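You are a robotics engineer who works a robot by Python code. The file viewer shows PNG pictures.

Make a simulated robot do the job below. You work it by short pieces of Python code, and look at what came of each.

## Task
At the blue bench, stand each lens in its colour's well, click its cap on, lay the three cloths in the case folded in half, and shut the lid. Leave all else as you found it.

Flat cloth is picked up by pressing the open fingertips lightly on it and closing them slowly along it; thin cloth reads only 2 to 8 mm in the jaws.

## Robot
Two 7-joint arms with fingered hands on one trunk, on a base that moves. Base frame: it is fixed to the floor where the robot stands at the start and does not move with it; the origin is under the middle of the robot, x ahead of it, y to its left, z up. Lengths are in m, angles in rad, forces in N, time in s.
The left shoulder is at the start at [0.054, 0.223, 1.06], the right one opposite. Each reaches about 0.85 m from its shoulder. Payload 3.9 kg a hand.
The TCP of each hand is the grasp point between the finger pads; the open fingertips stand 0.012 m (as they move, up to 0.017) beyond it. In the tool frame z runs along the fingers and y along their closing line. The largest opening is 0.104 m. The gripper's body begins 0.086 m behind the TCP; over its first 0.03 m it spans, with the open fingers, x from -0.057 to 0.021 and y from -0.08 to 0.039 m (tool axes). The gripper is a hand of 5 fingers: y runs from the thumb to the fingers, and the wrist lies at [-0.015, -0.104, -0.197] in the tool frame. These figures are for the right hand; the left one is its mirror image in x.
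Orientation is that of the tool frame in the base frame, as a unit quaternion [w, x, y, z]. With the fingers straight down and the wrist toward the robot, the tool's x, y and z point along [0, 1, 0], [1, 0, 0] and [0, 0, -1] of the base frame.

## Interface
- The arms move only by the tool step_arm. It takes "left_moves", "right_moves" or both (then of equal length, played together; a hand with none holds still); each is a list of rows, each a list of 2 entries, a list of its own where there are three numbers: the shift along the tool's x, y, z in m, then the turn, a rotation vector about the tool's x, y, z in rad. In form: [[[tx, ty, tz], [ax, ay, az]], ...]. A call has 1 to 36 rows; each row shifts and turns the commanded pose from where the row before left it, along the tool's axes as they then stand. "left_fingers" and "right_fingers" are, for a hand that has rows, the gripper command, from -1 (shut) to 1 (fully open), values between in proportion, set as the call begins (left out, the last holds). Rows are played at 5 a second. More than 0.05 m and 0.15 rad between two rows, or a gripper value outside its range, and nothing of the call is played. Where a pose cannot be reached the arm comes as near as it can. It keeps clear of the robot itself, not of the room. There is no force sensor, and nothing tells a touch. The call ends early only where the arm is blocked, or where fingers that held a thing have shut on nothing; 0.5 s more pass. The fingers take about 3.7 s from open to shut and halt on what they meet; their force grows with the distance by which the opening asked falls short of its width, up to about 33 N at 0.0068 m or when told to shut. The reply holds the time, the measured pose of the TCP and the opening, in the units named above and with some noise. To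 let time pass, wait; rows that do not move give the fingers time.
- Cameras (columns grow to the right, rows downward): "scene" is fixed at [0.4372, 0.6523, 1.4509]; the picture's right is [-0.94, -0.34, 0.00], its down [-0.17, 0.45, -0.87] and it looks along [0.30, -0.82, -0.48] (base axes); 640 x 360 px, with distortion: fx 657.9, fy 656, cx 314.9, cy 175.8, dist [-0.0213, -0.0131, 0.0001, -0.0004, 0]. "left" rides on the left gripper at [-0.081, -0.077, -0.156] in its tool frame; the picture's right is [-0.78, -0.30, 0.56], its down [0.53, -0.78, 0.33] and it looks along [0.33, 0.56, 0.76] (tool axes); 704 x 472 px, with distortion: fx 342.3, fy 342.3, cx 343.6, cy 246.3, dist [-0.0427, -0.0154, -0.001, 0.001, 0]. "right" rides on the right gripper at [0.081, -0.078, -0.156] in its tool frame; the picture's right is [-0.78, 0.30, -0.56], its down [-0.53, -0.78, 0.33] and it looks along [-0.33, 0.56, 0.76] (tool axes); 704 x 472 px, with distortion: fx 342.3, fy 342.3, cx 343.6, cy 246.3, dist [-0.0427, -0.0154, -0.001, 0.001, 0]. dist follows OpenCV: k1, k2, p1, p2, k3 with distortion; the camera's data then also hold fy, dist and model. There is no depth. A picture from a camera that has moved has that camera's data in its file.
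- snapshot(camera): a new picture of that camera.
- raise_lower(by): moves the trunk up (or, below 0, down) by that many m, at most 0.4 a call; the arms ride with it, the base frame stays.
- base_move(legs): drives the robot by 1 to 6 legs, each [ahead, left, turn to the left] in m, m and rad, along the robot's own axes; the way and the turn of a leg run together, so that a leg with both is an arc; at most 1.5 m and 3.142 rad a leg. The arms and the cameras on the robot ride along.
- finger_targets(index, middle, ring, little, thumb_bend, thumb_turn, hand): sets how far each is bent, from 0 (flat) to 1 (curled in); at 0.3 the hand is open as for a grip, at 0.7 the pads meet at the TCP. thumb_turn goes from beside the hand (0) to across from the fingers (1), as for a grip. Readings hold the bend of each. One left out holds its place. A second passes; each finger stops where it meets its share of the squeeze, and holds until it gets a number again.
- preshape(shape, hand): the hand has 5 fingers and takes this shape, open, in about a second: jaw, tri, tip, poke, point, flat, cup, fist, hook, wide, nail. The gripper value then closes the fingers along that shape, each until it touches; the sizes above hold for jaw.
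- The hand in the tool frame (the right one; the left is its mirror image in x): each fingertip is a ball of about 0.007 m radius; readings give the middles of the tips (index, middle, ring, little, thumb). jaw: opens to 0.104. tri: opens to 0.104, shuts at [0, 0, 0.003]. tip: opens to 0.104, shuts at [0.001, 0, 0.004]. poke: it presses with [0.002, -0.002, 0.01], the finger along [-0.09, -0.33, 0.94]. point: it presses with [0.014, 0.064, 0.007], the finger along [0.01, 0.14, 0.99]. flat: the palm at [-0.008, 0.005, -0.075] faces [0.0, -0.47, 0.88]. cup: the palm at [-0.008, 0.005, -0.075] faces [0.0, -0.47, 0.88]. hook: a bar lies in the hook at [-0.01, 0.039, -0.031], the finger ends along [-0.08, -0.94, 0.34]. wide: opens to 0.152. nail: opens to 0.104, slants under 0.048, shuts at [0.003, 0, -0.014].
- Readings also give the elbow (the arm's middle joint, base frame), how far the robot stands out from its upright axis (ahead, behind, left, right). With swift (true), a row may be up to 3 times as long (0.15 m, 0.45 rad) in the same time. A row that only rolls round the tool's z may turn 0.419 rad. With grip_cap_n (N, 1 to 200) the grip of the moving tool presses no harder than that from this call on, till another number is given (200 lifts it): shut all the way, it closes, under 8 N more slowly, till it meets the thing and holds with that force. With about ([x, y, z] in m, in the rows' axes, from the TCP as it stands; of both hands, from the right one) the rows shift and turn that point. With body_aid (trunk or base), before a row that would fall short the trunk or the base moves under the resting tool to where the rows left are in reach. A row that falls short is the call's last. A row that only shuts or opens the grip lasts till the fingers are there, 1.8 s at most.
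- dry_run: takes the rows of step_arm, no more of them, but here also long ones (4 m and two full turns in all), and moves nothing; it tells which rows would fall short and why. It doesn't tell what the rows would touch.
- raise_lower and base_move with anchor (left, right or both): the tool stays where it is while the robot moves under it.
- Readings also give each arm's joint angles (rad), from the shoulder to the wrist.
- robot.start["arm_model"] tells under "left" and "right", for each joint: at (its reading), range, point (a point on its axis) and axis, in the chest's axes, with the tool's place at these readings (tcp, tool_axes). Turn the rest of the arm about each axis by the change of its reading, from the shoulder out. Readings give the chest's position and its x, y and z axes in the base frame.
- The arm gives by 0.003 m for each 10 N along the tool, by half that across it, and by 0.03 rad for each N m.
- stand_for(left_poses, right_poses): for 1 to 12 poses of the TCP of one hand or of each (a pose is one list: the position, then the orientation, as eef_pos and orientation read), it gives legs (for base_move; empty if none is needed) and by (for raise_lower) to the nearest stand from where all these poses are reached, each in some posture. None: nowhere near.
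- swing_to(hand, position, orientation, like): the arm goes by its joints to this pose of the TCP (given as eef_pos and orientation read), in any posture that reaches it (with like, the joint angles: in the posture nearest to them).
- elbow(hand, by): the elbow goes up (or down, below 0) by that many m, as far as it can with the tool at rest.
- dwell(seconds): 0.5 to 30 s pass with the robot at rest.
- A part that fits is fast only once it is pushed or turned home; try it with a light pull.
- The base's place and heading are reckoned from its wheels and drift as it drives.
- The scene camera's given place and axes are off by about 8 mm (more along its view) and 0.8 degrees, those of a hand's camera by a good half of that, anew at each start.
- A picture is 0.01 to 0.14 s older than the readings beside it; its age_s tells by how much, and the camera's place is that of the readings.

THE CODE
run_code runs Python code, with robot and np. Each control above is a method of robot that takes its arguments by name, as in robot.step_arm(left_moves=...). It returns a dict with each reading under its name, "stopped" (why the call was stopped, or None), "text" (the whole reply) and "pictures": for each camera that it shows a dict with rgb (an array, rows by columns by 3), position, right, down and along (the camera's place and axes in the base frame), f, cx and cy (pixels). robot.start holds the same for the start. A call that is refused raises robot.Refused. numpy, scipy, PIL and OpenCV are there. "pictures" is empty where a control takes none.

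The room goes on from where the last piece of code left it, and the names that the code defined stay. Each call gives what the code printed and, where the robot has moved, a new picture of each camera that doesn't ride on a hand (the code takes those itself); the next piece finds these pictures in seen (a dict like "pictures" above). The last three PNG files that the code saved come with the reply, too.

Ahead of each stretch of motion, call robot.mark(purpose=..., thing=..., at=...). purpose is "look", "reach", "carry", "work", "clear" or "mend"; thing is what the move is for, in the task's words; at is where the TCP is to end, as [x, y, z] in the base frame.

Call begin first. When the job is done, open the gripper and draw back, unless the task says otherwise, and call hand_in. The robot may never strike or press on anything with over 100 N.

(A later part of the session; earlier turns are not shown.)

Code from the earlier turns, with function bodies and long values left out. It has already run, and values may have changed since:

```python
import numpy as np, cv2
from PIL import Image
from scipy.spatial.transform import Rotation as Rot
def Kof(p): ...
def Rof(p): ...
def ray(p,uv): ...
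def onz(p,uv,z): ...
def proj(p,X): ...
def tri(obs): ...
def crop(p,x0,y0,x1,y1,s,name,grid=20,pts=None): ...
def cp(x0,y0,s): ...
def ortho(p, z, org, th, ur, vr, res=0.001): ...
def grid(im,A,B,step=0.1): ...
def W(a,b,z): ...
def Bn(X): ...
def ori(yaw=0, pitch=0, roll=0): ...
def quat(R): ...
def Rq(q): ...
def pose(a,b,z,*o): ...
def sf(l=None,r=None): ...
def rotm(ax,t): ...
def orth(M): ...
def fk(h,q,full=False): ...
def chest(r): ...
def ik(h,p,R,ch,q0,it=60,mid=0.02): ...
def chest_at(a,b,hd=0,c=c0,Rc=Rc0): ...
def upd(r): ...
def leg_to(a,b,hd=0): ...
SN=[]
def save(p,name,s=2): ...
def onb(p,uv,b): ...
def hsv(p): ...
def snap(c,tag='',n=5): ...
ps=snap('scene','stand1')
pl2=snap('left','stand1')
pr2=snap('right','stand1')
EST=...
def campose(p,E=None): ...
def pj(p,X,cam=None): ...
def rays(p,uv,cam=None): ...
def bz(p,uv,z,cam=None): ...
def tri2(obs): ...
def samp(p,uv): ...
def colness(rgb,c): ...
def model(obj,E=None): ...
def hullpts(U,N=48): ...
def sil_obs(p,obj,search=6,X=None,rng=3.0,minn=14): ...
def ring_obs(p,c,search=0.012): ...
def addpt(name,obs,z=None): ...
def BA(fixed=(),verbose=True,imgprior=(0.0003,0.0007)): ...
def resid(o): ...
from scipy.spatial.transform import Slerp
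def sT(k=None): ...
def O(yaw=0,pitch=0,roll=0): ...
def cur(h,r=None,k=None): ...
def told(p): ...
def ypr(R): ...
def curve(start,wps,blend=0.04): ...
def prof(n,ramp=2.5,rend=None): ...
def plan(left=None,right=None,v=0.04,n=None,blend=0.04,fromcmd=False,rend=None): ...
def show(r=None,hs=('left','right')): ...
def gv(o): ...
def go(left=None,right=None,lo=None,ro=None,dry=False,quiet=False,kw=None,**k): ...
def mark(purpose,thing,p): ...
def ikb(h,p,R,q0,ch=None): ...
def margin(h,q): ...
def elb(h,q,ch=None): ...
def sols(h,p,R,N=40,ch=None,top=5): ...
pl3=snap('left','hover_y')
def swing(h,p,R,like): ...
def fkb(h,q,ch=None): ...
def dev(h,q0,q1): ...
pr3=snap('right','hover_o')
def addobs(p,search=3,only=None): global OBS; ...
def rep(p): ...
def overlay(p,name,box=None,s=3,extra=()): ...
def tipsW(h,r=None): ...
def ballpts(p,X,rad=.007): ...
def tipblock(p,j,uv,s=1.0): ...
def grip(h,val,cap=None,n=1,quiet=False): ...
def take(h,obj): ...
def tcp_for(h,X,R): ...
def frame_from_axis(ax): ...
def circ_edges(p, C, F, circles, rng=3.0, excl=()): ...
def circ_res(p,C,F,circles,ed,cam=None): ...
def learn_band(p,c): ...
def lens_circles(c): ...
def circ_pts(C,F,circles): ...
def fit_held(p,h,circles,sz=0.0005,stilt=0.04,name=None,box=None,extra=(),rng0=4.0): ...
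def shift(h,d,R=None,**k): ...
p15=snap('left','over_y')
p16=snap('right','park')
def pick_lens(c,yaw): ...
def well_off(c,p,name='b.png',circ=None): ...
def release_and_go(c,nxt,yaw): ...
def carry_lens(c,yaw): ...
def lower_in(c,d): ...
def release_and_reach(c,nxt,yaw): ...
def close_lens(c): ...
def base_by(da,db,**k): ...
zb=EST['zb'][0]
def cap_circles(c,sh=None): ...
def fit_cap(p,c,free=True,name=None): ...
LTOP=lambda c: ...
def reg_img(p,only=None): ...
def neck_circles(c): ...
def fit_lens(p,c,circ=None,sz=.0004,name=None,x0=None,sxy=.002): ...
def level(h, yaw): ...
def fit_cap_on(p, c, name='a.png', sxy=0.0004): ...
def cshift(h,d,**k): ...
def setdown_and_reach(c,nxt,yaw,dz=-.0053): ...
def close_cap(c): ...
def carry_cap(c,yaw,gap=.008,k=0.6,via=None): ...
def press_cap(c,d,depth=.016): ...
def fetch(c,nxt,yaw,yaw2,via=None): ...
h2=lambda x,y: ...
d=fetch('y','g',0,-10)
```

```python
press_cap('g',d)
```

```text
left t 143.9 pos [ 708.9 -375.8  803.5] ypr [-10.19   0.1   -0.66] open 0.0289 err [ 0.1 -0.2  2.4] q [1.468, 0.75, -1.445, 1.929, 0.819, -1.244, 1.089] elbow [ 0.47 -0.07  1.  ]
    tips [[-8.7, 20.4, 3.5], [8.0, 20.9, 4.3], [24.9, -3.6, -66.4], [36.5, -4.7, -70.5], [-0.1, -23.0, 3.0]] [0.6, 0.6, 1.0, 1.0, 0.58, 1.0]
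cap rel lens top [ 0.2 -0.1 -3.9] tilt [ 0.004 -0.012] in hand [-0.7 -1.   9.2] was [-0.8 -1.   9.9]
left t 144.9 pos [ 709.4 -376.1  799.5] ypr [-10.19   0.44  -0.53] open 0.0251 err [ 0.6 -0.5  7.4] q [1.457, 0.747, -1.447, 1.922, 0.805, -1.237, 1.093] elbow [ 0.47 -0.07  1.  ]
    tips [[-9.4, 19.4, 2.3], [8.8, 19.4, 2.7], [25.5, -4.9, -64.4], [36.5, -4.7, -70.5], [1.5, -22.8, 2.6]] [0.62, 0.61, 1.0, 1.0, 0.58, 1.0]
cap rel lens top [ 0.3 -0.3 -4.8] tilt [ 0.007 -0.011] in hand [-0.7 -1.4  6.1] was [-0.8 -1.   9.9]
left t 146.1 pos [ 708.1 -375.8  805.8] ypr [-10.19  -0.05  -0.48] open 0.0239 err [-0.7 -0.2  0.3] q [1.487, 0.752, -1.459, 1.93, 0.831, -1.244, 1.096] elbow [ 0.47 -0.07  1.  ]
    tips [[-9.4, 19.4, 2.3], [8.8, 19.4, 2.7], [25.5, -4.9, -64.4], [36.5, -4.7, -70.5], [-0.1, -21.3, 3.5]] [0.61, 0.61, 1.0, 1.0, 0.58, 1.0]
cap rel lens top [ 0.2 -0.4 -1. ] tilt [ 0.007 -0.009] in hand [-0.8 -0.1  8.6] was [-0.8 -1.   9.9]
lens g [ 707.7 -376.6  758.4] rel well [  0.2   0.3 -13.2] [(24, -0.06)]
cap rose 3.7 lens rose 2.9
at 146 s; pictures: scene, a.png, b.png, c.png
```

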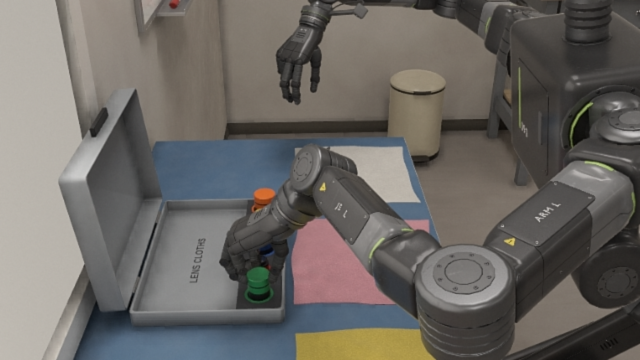

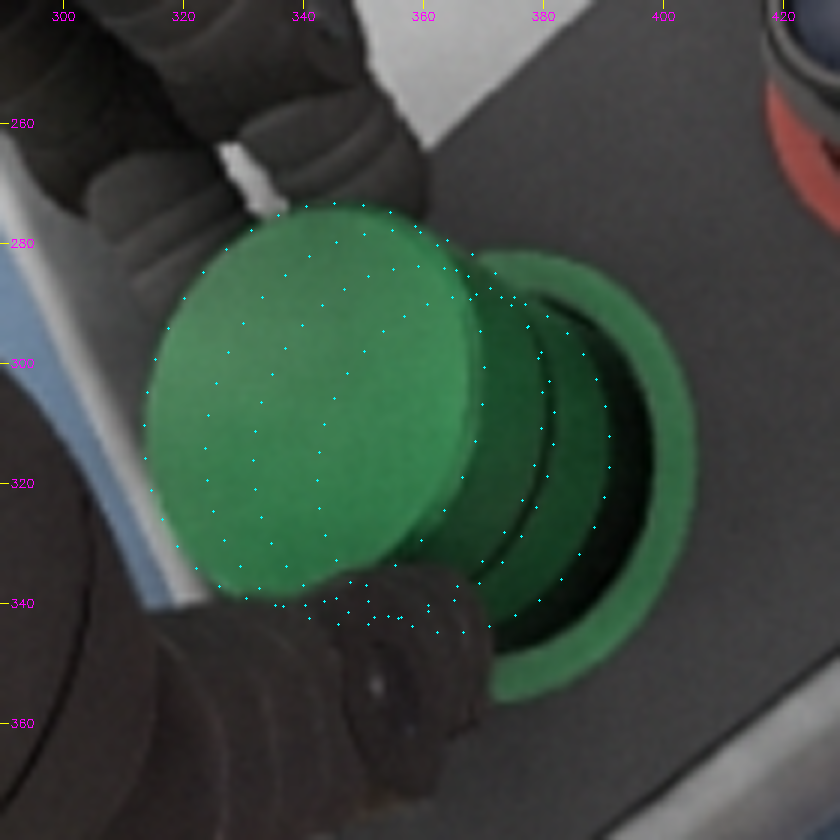

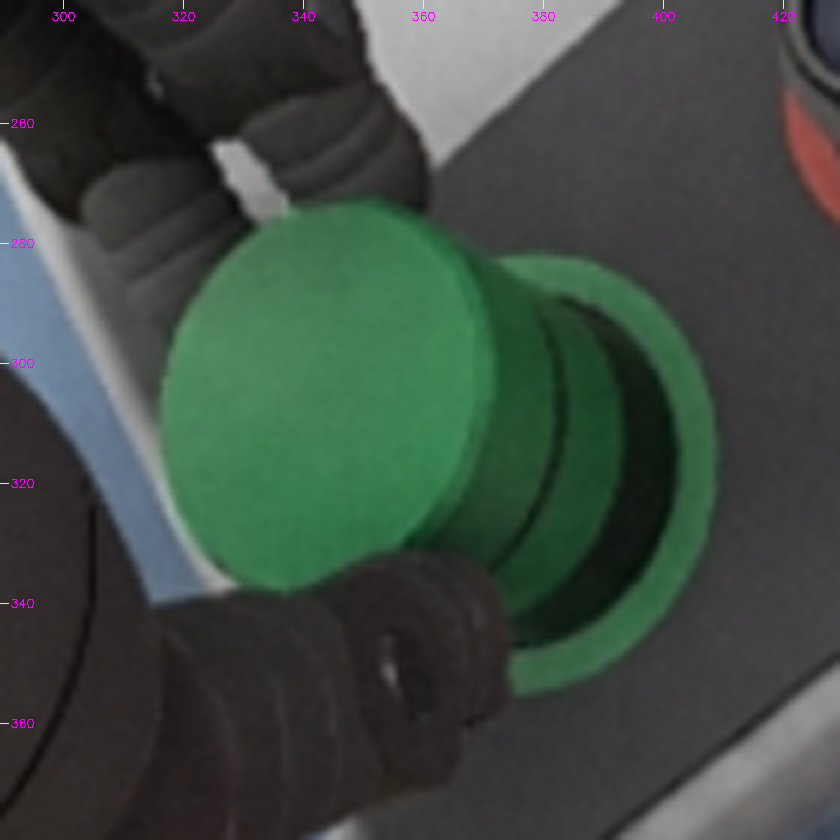

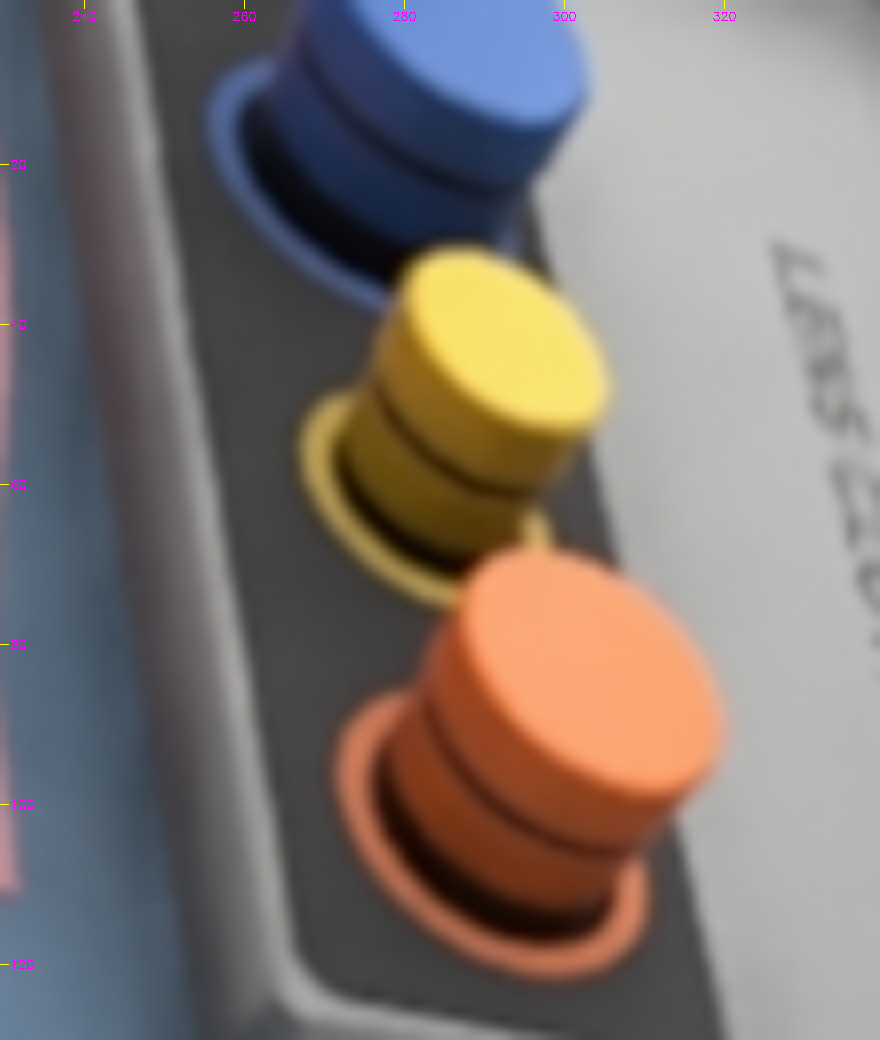

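```python
cr=np.r_[EST['cap_r'],zb]
_=go(left=[(np.array([.71,-.376,.86]),None),(np.r_[cr[:2],.85],O(-20)),(cr+[0,0,.0112],O(-20))],dry=True)
d=fetch('g','r',-20,-15)
```

```text
15 rows: every row is in reach
left fingertips at the last pose, as now bent (base frame): [[0.801, 0.249, 0.75], [0.801, 0.268, 0.751], [0.777, 0.284, 0.819], [0.776, 0.295, 0.824], [0.76, 0.258, 0.75]]
cap rel lens top [ 0.  -0.4 -6.7] tilt [-0.017 -0.032] in hand [-0.6 -1.  10.9] was [-0.8 -1.   9.9]
left t 152.0 pos [821.1 -44.7 753.9] ypr [-20.09   0.     0.16] open 0.0414 err [-0.5  0.9  0.6] q [1.367, 0.93, -1.272, 0.904, 1.703, -0.857, -0.517] elbow [ 0.43 -0.02  0.99]
    tips [[-8.5, 28.7, 3.6], [8.7, 27.7, 3.7], [25.4, -6.8, -54.6], [36.4, -7.4, -62.0], [-0.4, -29.3, 2.7]] [0.54, 0.54, 0.95, 0.96, 0.55, 1.0]
cap r [822.1 -44.6  14.3  10. ] was [821.6 -45.6  14.2  10. ] 97
tips over bench [8.2 8.1 9.1]
cap in tool [ 0.4  0.9 11.8]
left t 154.2 pos [820.6 -44.2 753.5] ypr [-19.93   0.     0.16] open 0.0228 err [-0.9  1.4  0.2] q [1.365, 0.93, -1.272, 0.906, 1.703, -0.857, -0.515] elbow [ 0.43 -0.02  0.99]
    tips [[-9.2, 16.9, 2.6], [9.0, 16.1, 3.9], [24.9, -5.4, -64.0], [36.0, -6.8, -69.6], [-0.4, -19.0, 1.5]] [0.63, 0.63, 1.0, 1.0, 0.61, 1.0]
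in hand [ 0.1  1.4 11.4  0.   0. ]
held [-0.7  0.1 11.4 -4.7 15.4] +- [ 0.3  0.3  0.4 14.9 19.2] [(20, -0.13), (37, 0.07), (18, 0.07)]
 bottom at [820.5 -44.9 742.1] axis [ 0.013 -0.01   1.   ]
left t 158.8 pos [ 708.4 -436.9  813.3] ypr [-15.22   0.4   -0.1 ] open 0.0205 err [ 0.2 -0.7  0. ] q [1.513, 0.599, -1.471, 1.878, 0.827, -1.269, 1.094] elbow [ 0.5  -0.11  1.  ]
    tips [[-8.3, 16.8, 3.4], [10.7, 16.2, 3.8], [25.6, -4.0, -66.2], [36.5, -6.6, -70.1], [-0.3, -19.2, 2.8]] [0.63, 0.63, 1.0, 1.0, 0.61, 1.0]
img 84 [0. 0. 0. 0. 0. 0.] []
lens r [ 708.2 -436.4  755.3] rel well [ -0.    0.4 -16.3] [(30, 0.08), (27, -0.04)]
held [-0.5 -0.6 11.2 -7.2 24.4] +- [ 0.3  0.3  0.5 15.9 21.6] [(18, -0.3), (38, -0.02), (16, 0.1)]
 bottom at [ 707.8 -437.3  802.1] axis [ 0.016 -0.007  1.   ]
off [ 0.45  0.82 -8.22]
at 159 s; pictures: scene, c.png, a.png, b.png
```

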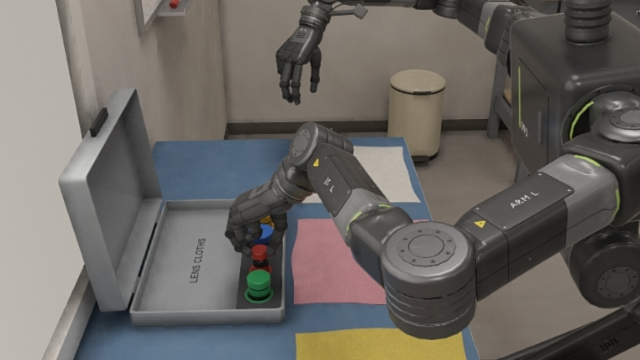

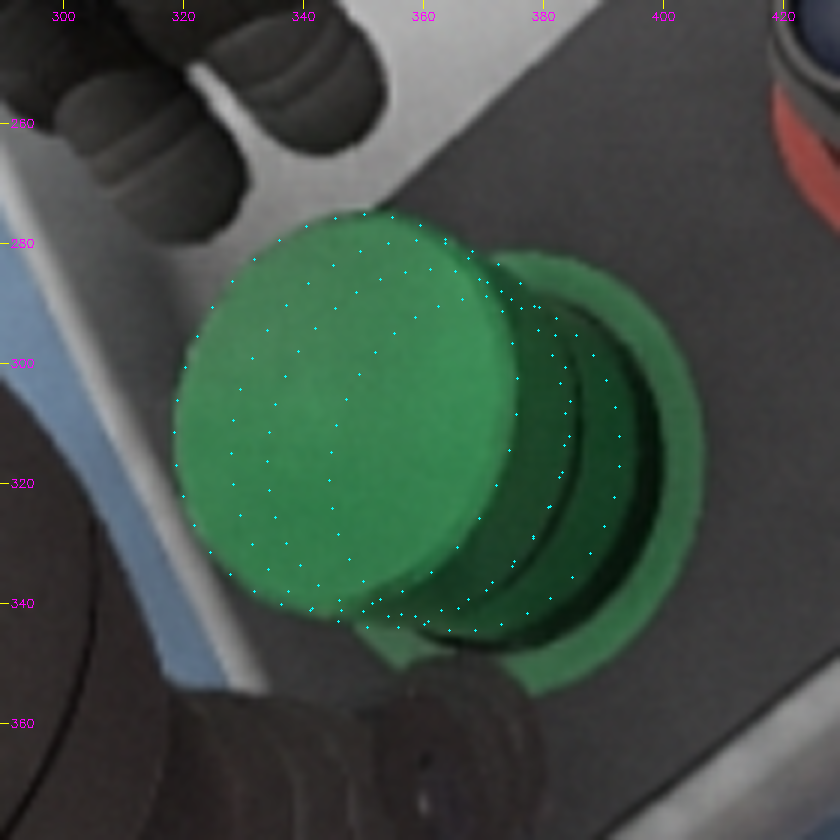

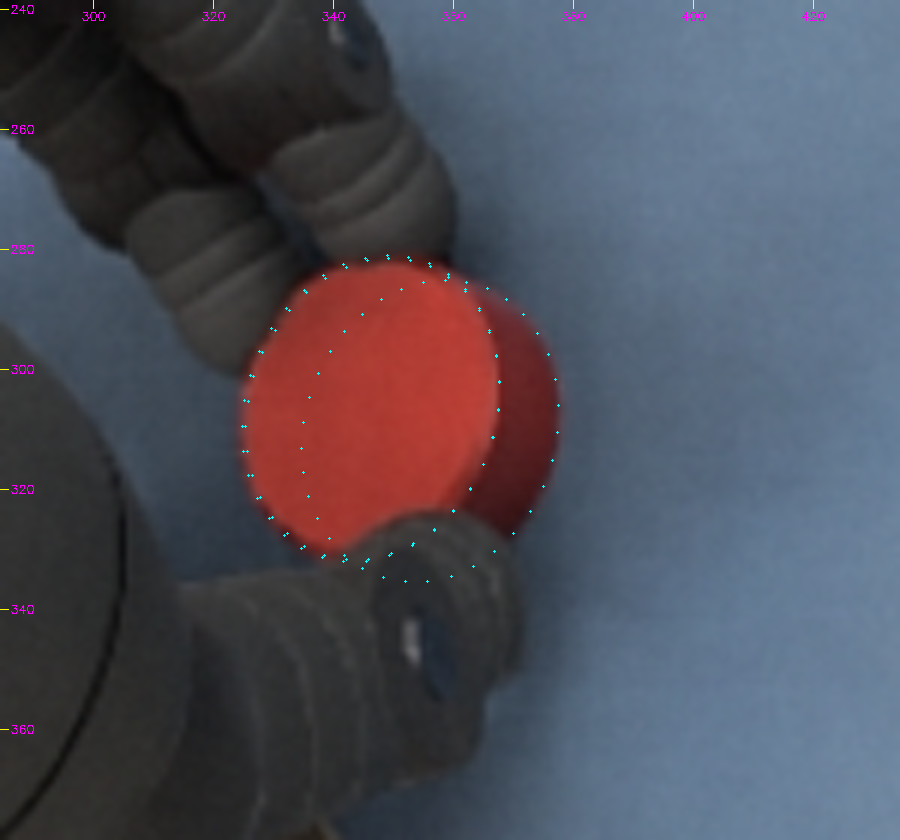

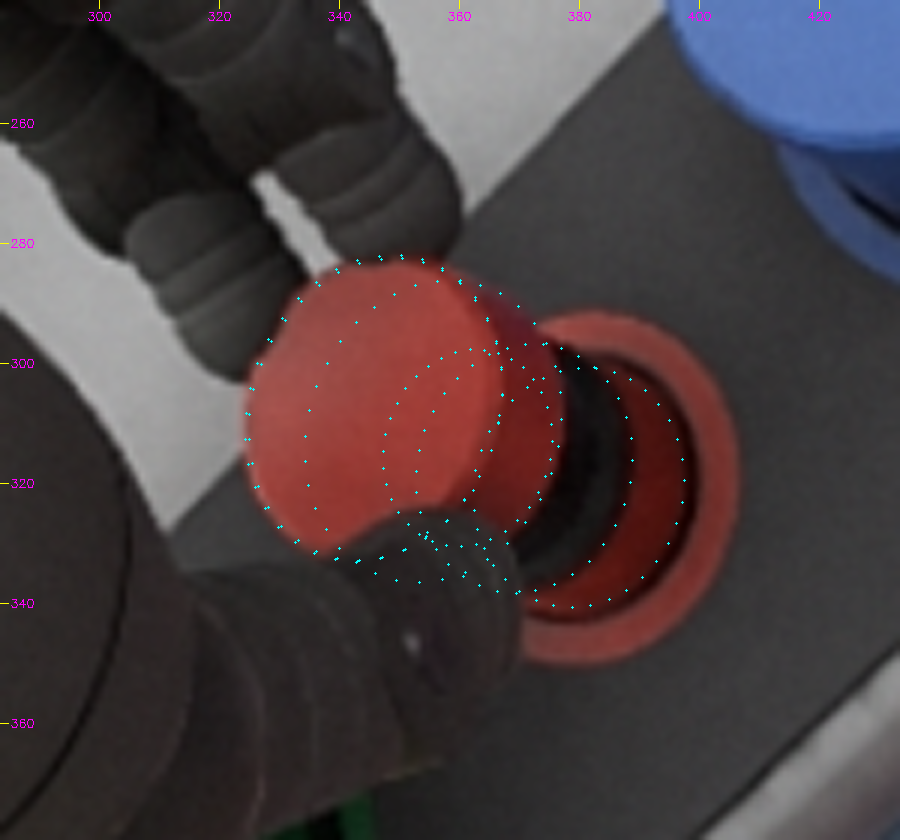

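```python
press_cap('r',d)
```

```text
left t 160.0 pos [ 709.8 -436.5  800.7] ypr [-15.22   0.48  -0.19] open 0.0205 err [ 0.9 -0.4  2.6] q [1.487, 0.597, -1.48, 1.864, 0.799, -1.246, 1.096] elbow [ 0.5  -0.11  1.  ]
    tips [[-7.8, 17.2, 3.3], [8.5, 15.6, 3.1], [25.6, -4.0, -66.2], [36.5, -6.6, -70.1], [-0.3, -19.2, 2.8]] [0.63, 0.64, 1.0, 1.0, 0.61, 1.0]
cap rel lens top [ 0.4 -0.4 -4.1] tilt [ 0.014 -0.027] in hand [-0.6 -1.1 10.9] was [-0.5 -0.6 11.2]
left t 161.3 pos [ 710.9 -434.6  796.7] ypr [-14.49   0.97  -0.06] open 0.0182 err [2.1 1.5 7.6] q [1.475, 0.595, -1.482, 1.861, 0.777, -1.244, 1.11] elbow [ 0.5  -0.11  0.99]
    tips [[-9.2, 15.8, 3.3], [8.7, 14.0, 2.7], [25.0, -4.5, -64.9], [36.8, -6.9, -71.7], [-2.2, -17.6, 4.2]] [0.63, 0.66, 1.0, 1.0, 0.61, 1.0]
cap rel lens top [ 0.8 -0.9 -4.7] tilt [ 0.025 -0.04 ] in hand [-3.1 -1.3  7.5] was [-0.5 -0.6 11.2]
left t 162.7 pos [ 709.4 -436.   802.3] ypr [-14.74   0.56  -0.11] open 0.0179 err [ 0.5  0.1 -0.4] q [1.485, 0.597, -1.473, 1.871, 0.796, -1.26, 1.103] elbow [ 0.5  -0.11  1.  ]
    tips [[-8.9, 16.9, 3.6], [8.4, 15.4, 2.6], [25.0, -4.5, -64.9], [36.8, -6.9, -71.7], [-0.8, -18.8, 3.3]] [0.63, 0.65, 1.0, 1.0, 0.61, 1.0]
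cap rel lens top [ 0.8 -1.1 -0.6] tilt [-0.003 -0.08 ] in hand [-1.5 -0.1  9. ] was [-0.5 -0.6 11.2]
lens r [ 708.5 -437.   760.9] rel well [  0.2  -0.2 -10.6] [(23, -0.1)]
cap rose 4.0 lens rose 5.7
at 163 s; pictures: scene, a.png, b.png, c.png
```

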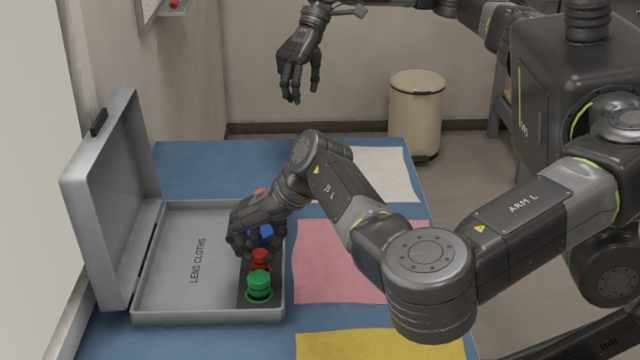

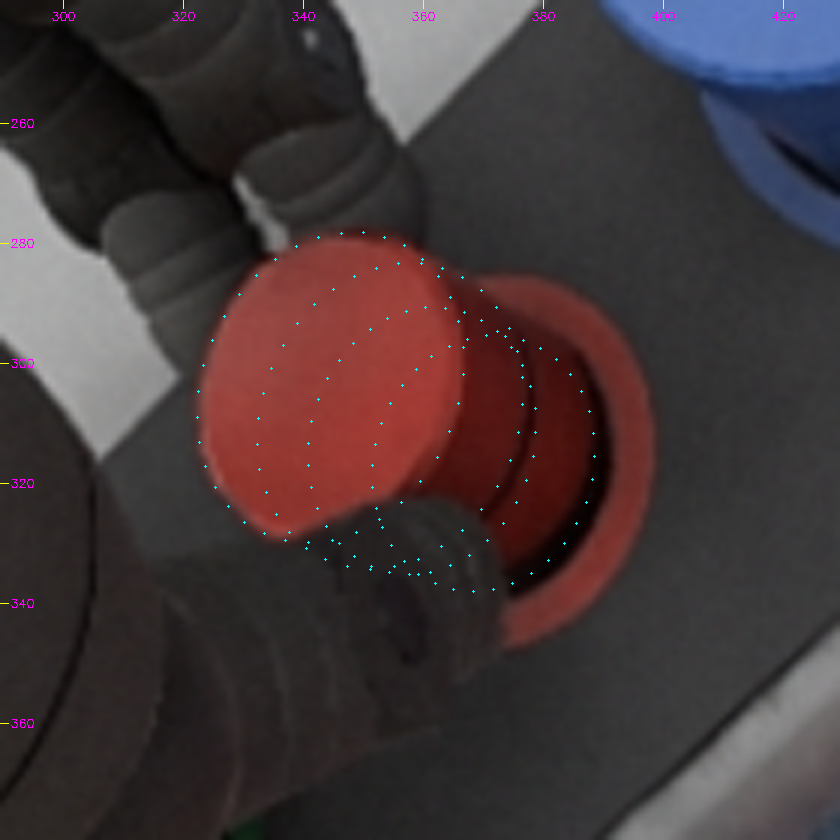

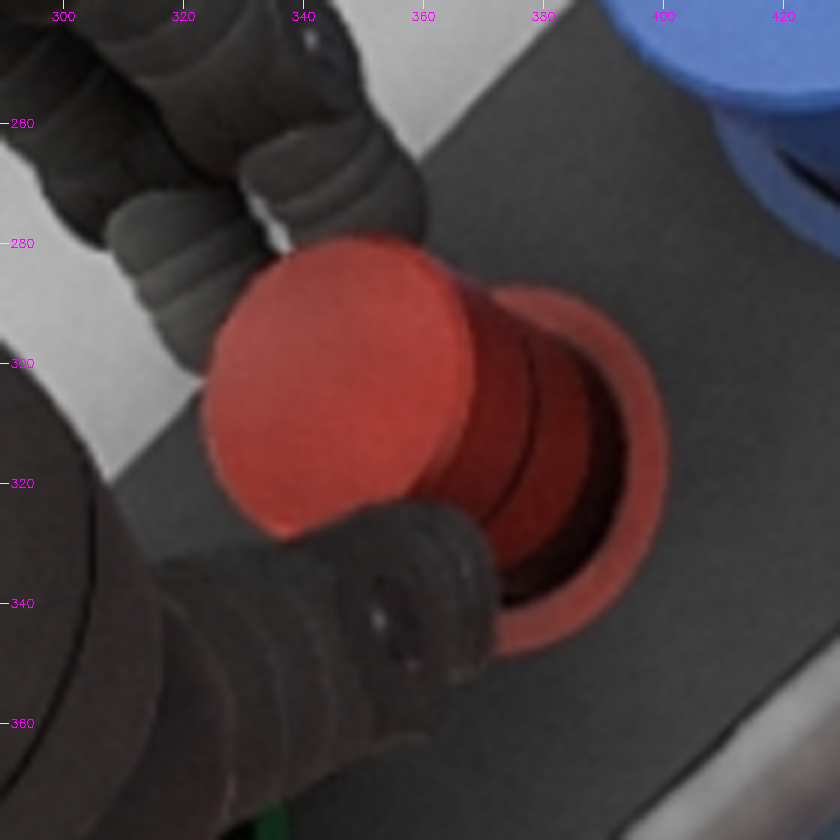

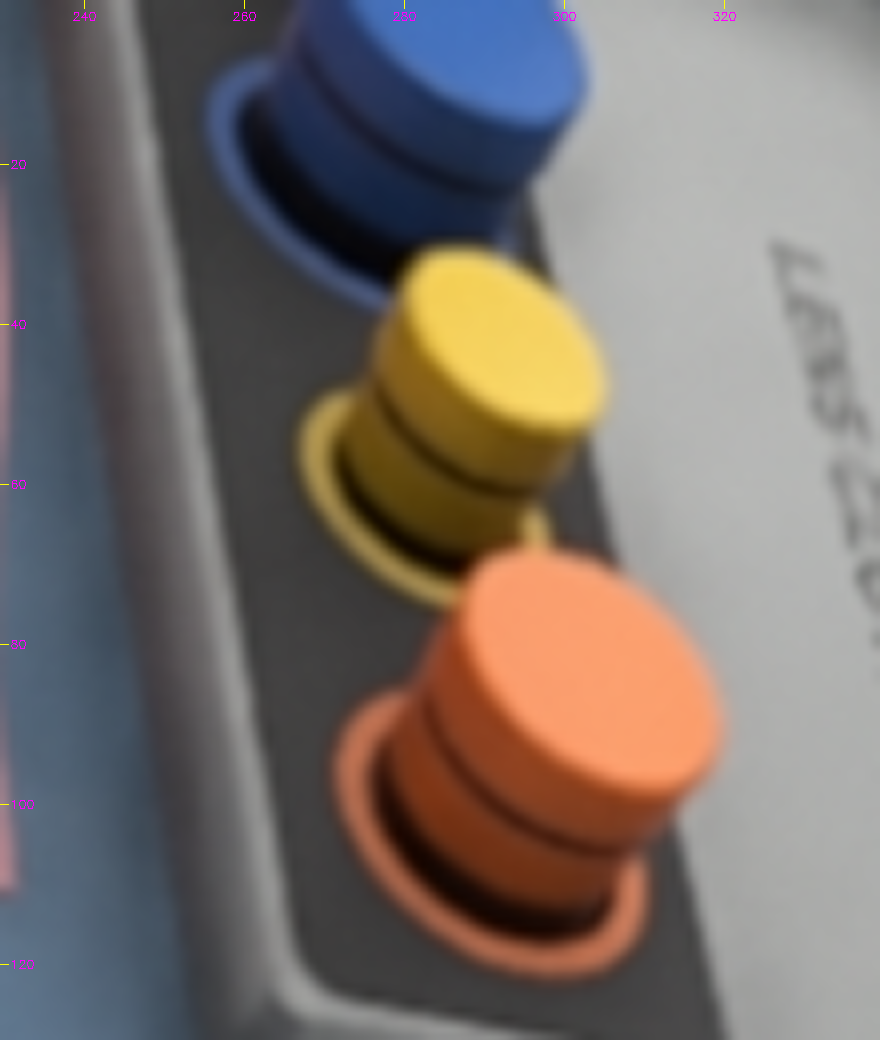

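```python
setdown_and_reach('r',None,0,dz=-.0045)
def ortho2(p,z,ar,br,res=0.001):
    A=np.arange(ar[1],ar[0],-res);B=np.arange(br[1],br[0],-res);BB,AA=np.meshgrid(B,A)
    uv=pj(p,np.stack([AA,BB,np.full_like(AA,z)],-1).reshape(-1,3)).reshape(*AA.shape,2).astype('f4')
    return cv2.remap(p['rgb'],uv[...,0],uv[...,1],cv2.INTER_CUBIC),A,B
zb=EST['zb'][0]
i1,A,B=ortho2(SN[1],zb,(.36,.7),(-1.0,0),.0007);i2,_,_=ortho2(pr2,zb,(.36,.7),(-1.0,0),.0007);i3,_,_=ortho2(p16,zb,(.36,.7),(-1.0,0),.0007)
Image.fromarray(np.vstack([grid(i,A,B,.05) for i in(i1,i2,i3)])).save('a.png')
i1,A,B=ortho2(pl2,EST['zw'][0],(.65,.95),(-.7,-.3),.0006);i2,_,_=ortho2(pr2,EST['zw'][0],(.65,.95),(-.7,-.3),.0006)
Image.fromarray(np.hstack([grid(i,A,B,.05) for i in(i1,i2)])).save('b.png')
```

```text
cap rel lens top [ 0.3 -0.2 -4.6] tilt [ 0.006 -0.02 ] in hand [-0.5 -0.7  9.6] was [-0.5 -0.6 11.2]
at 165 s; pictures: scene, c.png, a.png, b.png
```

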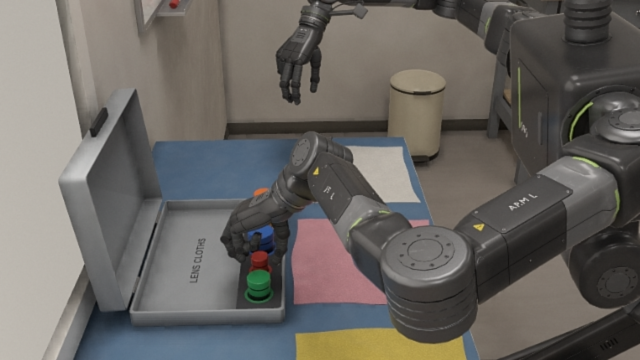

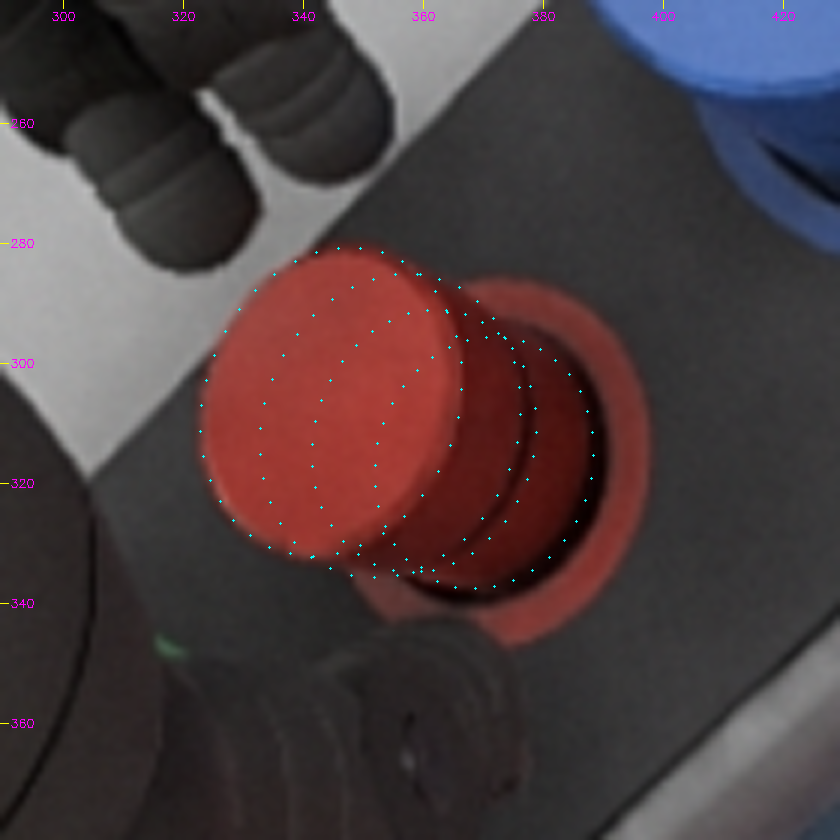

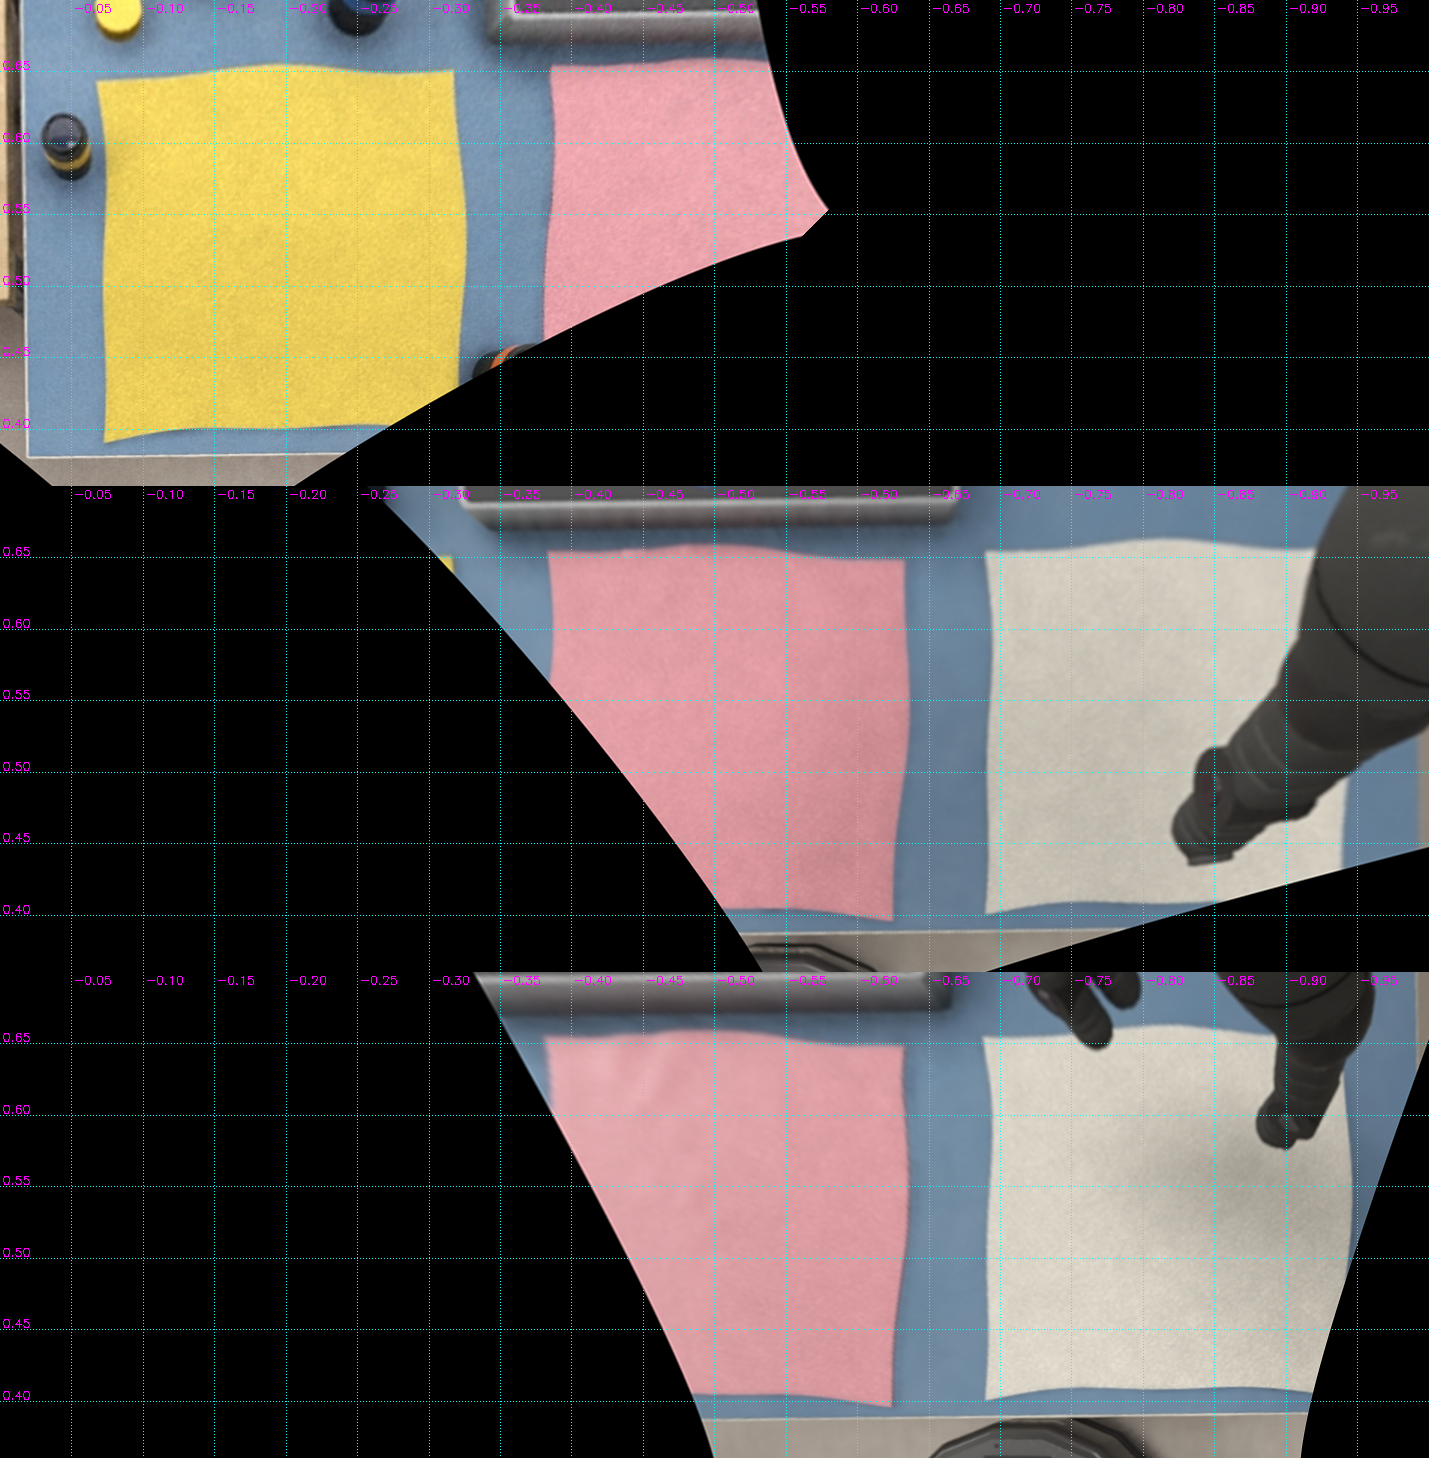

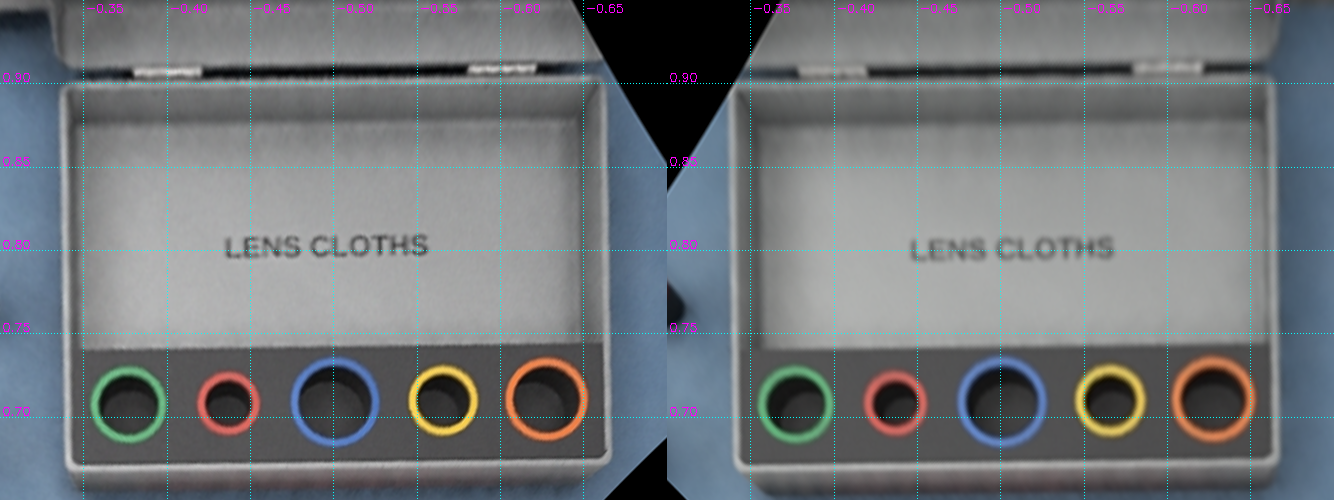

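```python
print('text',tri2([(pl2,cp(400,60,5)(243,447)),(pr2,cp(40,50,5)(648,140))]),tri2([(pl2,cp(400,60,5)(630,150)),(pr2,cp(40,50,5)(1010,385))]))
def cloth_mask(im,c):
    f=cv2.GaussianBlur(im,(0,0),1).astype(int);R,G,B=f[...,0],f[...,1],f[...,2]
    m={'y':(R-B>55)&(G-B>45),'p':(R-G>25)&(R-B>15)&(B>90),'w':(R>B-2)&(B>125)&(abs(R-G)<22)&(R-B<45)}[c].astype('u1')
    n,l,st,_=cv2.connectedComponentsWithStats(m);return l==(1+np.argmax(st[1:,4]))
for c,p_,br in[('y',SN[1],(-.36,-.03)),('p',SN[2],(-.67,-.35)),('p',p16,(-.67,-.35)),('p',ps,(-.67,-.35)),('w',p16,(-.98,-.66)),('w',ps,(-.98,-.66))]:
    im,A,B=ortho2(p_,zb+.001,(.392 if c=='w' else .385,.668),br,.0005);m=cloth_mask(im,c);row=m[np.argmin(abs(A-.527))];bl,brr=B[row][0],B[row][-1];s=''
    for b in[bl-.022,(bl+brr)/2,brr+.022]:
        col=m[:,np.argmin(abs(B-b))];s+=' | b %.4f a %.4f..%.4f mid %.4f'%(b,A[col][-1],A[col][0],(A[col][-1]+A[col][0])/2)
    print(c,p_['i'],round(bl,4),round(brr,4),s)
def OL(pitch=0,yaw=10,roll=4): return O(-yaw,pitch,-roll)
def OR(pitch=0,yaw=10,roll=4): return O(yaw,pitch,roll)
pL,_=cur('left');pR,_=cur('right')
def both(wl,wr,**k): return go(left=wl,right=wr,**k)
gl=np.array([.528,-.405,zb+.01]);gr=np.array([.523,-.612,zb+.01])
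def seq(pts):
    return [(np.array([a,gl[1],z]),OL(pt)) for a,z,pt in pts],[(np.array([a,gr[1],z]),OR(pt)) for a,z,pt in pts]
for name,pts in [('opt1',[(.54,.93,0),(.885,.93,0),(.885,.86,0),(.79,.775,15)]),('opt2',[(.54,.93,0),(.76,.90,0),(.80,.83,-5),(.86,.77,-15)])]:
    wl,wr=seq(pts)
    print(name);_=both([(pL+[0,0,.06],None),(gl+[0,0,.09],OL()),(gl,OL())]+wl,[(pR+[0,0.001,0],None),(gr+[0,0,.09],OR()),(gr,OR())]+wr,dry=True,n=30)
```

```text
text (array([ 0.81721778, -0.43681867,  0.74664561]), [[-0.0, -0.0], [-0.0, 0.0]]) (array([ 0.81948357, -0.56212395,  0.75061996]), [[-0.0, -0.1], [-0.0, 0.0]])
y 1 -0.073 -0.325  | b -0.0950 a 0.3955..0.6440 mid 0.5198 | b -0.1990 a 0.4010..0.6540 mid 0.5275 | b -0.3030 a 0.4200..0.6490 mid 0.5345
p 2 -0.3815 -0.633  | b -0.4035 a 0.4055..0.6530 mid 0.5293 | b -0.5073 a 0.4045..0.6580 mid 0.5313 | b -0.6110 a 0.3975..0.6480 mid 0.5228
p 16 -0.427 -0.636  | b -0.4490 a 0.4835..0.6550 mid 0.5693 | b -0.5315 a 0.4055..0.6560 mid 0.5308 | b -0.6140 a 0.3975..0.6475 mid 0.5225
p 3 -0.3815 -0.634  | b -0.4035 a 0.4410..0.6530 mid 0.5470 | b -0.5078 a 0.4050..0.6580 mid 0.5315 | b -0.6120 a 0.3985..0.6470 mid 0.5228
w 16 -0.6925 -0.945  | b -0.7145 a 0.4060..0.6525 mid 0.5293 | b -0.8187 a 0.4090..0.6610 mid 0.5350 | b -0.9230 a 0.4240..0.5920 mid 0.5080
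w 3 -0.6915 -0.9345  | b -0.7135 a 0.4060..0.6530 mid 0.5295 | b -0.8130 a 0.4200..0.6610 mid 0.5405 | b -0.9125 a 0.4235..0.6540 mid 0.5388
opt1
30 rows: left hand would fall short: row 8 (row 8: joint 4 at its end (1 is at the shoulder); short by 0.011 m and 0.0 rad; another posture of the arm reaches the last pose; with body_aid the robot looks for a place from which the rows are in reach)
right hand would fall short: row 8, 9 (row 8: joint 4 at its end (1 is at the shoulder); short by 0.037 m and 0.087 rad; another posture of the arm reaches the last pose; with body_aid the robot looks for a place from which the rows are in reach)
left fingertips at the last pose, as now bent (base frame): [[0.913, -0.091, 0.779], [0.91, -0.074, 0.778], [0.859, -0.064, 0.827], [0.853, -0.052, 0.831], [0.857, -0.093, 0.764]]
right fingertips at the last pose, as now bent (base frame): [[0.985, -0.254, 0.782], [0.994, -0.268, 0.781], [0.956, -0.316, 0.826], [0.96, -0.327, 0.831], [0.929, -0.298, 0.763]]
opt2
30 rows: left hand would fall short: row 9 (row 9: joint 4 at its end (1 is at the shoulder); short by 0.01 m and 0.0 rad; another posture of the arm reaches the last pose; with body_aid the robot looks for a place from which the rows are in reach)
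right hand would fall short: row 9, 10 (row 9: joint 4 at its end (1 is at the shoulder); short by 0.034 m and 0.087 rad; another posture of the arm reaches the last pose; with body_aid the robot looks for a place from which the rows are in reach)
left fingertips at the last pose, as now bent (base frame): [[0.976, -0.066, 0.759], [0.973, -0.05, 0.758], [0.952, -0.033, 0.825], [0.949, -0.021, 0.83], [0.921, -0.068, 0.774]]
right fingertips at the last pose, as now bent (base frame): [[1.049, -0.229, 0.758], [1.057, -0.244, 0.757], [1.046, -0.276, 0.825], [1.052, -0.285, 0.83], [0.993, -0.274, 0.777]]
at 165 s; pictures: scene
```

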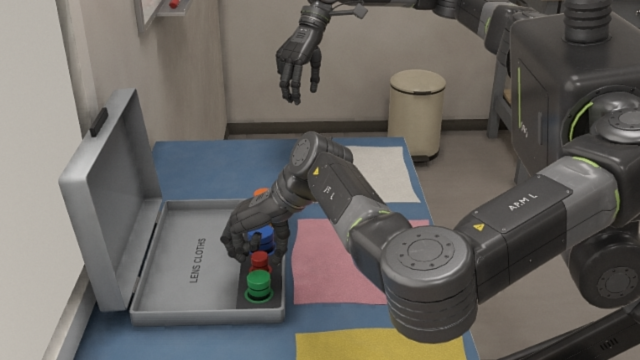

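```python
CL={'p':(np.array([.5293,-.404]),np.array([.5228,-.612])),'y':(np.array([.520,-.095]),np.array([.5255,-.303])),'w':(np.array([.5293,-.7145]),np.array([.532,-.923]))}
def trial(da,c,lay,n=36,short=True):
    s=np.array([da,0,0]);gl,gr=[np.r_[x,zb+.01] for x in CL[c]];bl,br=-.398,-.606
    wl=[(pL+[0,0,.06],None),(gl+s+[0,0,.09],OL()),(gl+s,OL()),(gl+s+[0,0,.12],OL()),(gl+s+[.04,0,.19],OL())]+[(np.array([a+da,bl,z]),OL(pt)) for a,z,pt in lay]
    wr=[(pR+[0,0.001,0],None),(gr+s+[0,0,.09],OR()),(gr+s,OR()),(gr+s+[0,0,.12],OR()),(gr+s+[.04,0,.19],OR())]+[(np.array([a+da,br,z]),OR(pt)) for a,z,pt in lay]
    # same timing for both hands: 3 rows per leg
    mv={}
    for h,w in(('left',wl),('right',wr)):
        p_,R=cur(h);rows=[]
        for P2,R2 in w:
            R2=R if R2 is None else R2;pa,Ra=p_.copy(),R.copy();sl=Slerp([0,1],Rot.from_matrix(np.array([Ra,R2])))
            for t in(.25,.5,.75,1):
                pn=pa+(P2-pa)*t;Rn=sl(t).as_matrix();rows.append([(R.T@(pn-p_)).tolist(),Rot.from_matrix(R.T@Rn).as_rotvec().tolist()]);p_,R=pn,Rn
        mv[h+'_moves']=rows
    t=robot.dry_run(**mv)['text'];print(c,da,[l for l in t.split('\n') if 'fingertips' not in l])
lay1=[(.70,.94,0),(.885,.93,0),(.885,.86,0),(.79,.775,15)];lay2=[(.70,.94,0),(.76,.90,0),(.80,.83,-5),(.86,.77,-15)]
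for da in(.04,.055):
    for c in 'pyw': trial(da,c,lay1)
    trial(da,'p',lay2)
```

```text
p 0.04 ['every row is in reach']
y 0.04 ['every row is in reach']
w 0.04 ['every row is in reach']
p 0.04 ['left hand would fall short: row 36 (row 36: the arm is stretched; short by 0.007 m and 0.017 rad; the last pose is in reach with the trunk moved by -0.15 m; with body_aid the robot looks for a place from which the rows are in reach)', 'right hand would fall short: row 36 (row 36: the arm is stretched; short by 0.01 m and 0.017 rad; the last pose is in reach with the trunk moved by -0.15 m; with body_aid the robot looks for a place from which the rows are in reach)']
p 0.055 ['every row is in reach']
y 0.055 ['every row is in reach']
w 0.055 ['every row is in reach']
p 0.055 ['left hand would fall short: row 36 (row 36: the arm is stretched; short by 0.02 m and 0.035 rad; the last pose is in reach with the trunk moved by -0.15 m; with body_aid the robot looks for a place from which the rows are in reach)', 'right hand would fall short: row 36 (row 36: the arm is stretched; short by 0.022 m and 0.035 rad; the last pose is in reach with the trunk moved by -0.05 m; with body_aid the robot looks for a place from which the rows are in reach)']
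at 165 s; pictures: scene
```

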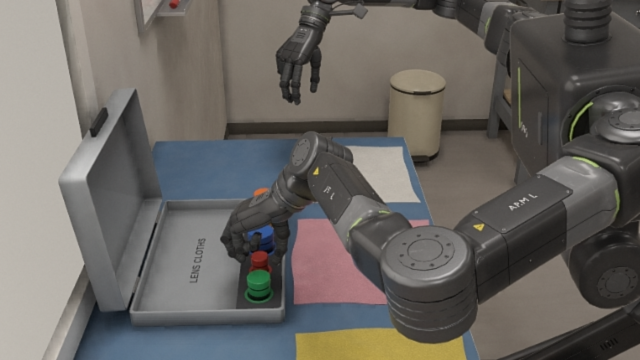

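```python
gl,gr=[np.r_[x,zb] for x in CL['p']];s=np.array([.04,0,0])
mark('clear','red cap',pL+[0,0,.06])
wl=[(pL+[0,0,.07],None),(gl+s+[.03,0,.115],OL()),(gl+s+[0,0,.06],OL())];wr=[(gr+s+[.01,-.04,.11],OR(0,18)),(gr+s+[0,0,.06],OR())]
_=both(wl,wr,dry=True)
mark('reach','pink cloth',gl+[0,0,.009])
r=both(wl,wr,lo=.045,ro=.045,blend=.05)
r=base_by(-.04,0)
pl_=snap('left','over_pink');pr_=snap('right','over_pink');show()
save(pl_,'left.png');save(pr_,'right.png')
```

```text
10 rows: every row is in reach
left fingertips at the last pose, as now bent (base frame): [[0.707, -0.17, 0.798], [0.704, -0.153, 0.797], [0.667, -0.14, 0.857], [0.662, -0.128, 0.862], [0.649, -0.172, 0.798]]
right fingertips at the last pose, as now bent (base frame): [[0.773, -0.336, 0.799], [0.782, -0.351, 0.798], [0.756, -0.391, 0.857], [0.761, -0.401, 0.862], [0.716, -0.382, 0.799]]
left t 168.1 pos [ 570.3 -403.9  801.9] ypr [-10.42   0.02  -3.99] open 0.0452 err [ 1.   0.1 -0.2] q [1.428, 0.806, -1.517, 2.4, 0.679, -1.454, 1.461] elbow [ 0.46 -0.05  0.99]
    tips [[-8.3, 29.0, 4.0], [9.3, 30.3, 4.5], [24.6, -6.8, -55.8], [36.7, -7.4, -61.9], [0.3, -29.6, 2.7]] [0.53, 0.53, 0.95, 0.96, 0.53, 1.0]
right t 168.1 pos [ 562.9 -610.6  802.9] ypr [9.79 0.05 4.11] open 0.0452 err [0.1 1.4 0.8] q [1.667, 0.852, -1.773, 2.428, 0.707, -1.314, 1.566] elbow [ 0.45 -0.96  1.04]
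    tips [[8.6, 29.7, 3.9], [-8.8, 30.3, 3.5], [-25.8, -7.5, -55.3], [-36.2, -8.2, -61.7], [0.6, -31.3, 3.6]] [0.53, 0.53, 0.95, 0.96, 0.52, 1.0]
base [ 0.132  -0.4933  0.    ] -0.6443362572380367 None [0.3169, -0.4088, 1.0661] [-0.184, 0.208]
left t 169.6 pos [ 530.1 -403.7  800.7] ypr [-10.27  -0.22  -3.89] open 0.0452 err  q [1.426, 0.806, -1.517, 2.398, 0.681, -1.456, 1.461] elbow [ 0.42 -0.05  0.99]
    tips [[-8.3, 29.0, 4.0], [9.3, 30.3, 4.5], [24.6, -6.8, -55.8], [36.7, -7.4, -61.9], [0.3, -29.6, 2.7]] [0.53, 0.53, 0.95, 0.96, 0.53, 1.0]
right t 169.6 pos [ 523.6 -610.9  802.6] ypr [9.79 0.05 4.11] open 0.0452 err  q [1.667, 0.853, -1.773, 2.426, 0.707, -1.312, 1.564] elbow [ 0.41 -0.96  1.04]
    tips [[8.6, 29.7, 3.9], [-8.8, 30.3, 3.5], [-25.8, -7.5, -55.3], [-36.2, -8.2, -61.7], [0.6, -31.3, 3.6]] [0.53, 0.53, 0.95, 0.96, 0.52, 1.0]
at 170 s; pictures: scene, left.png, right.png
```

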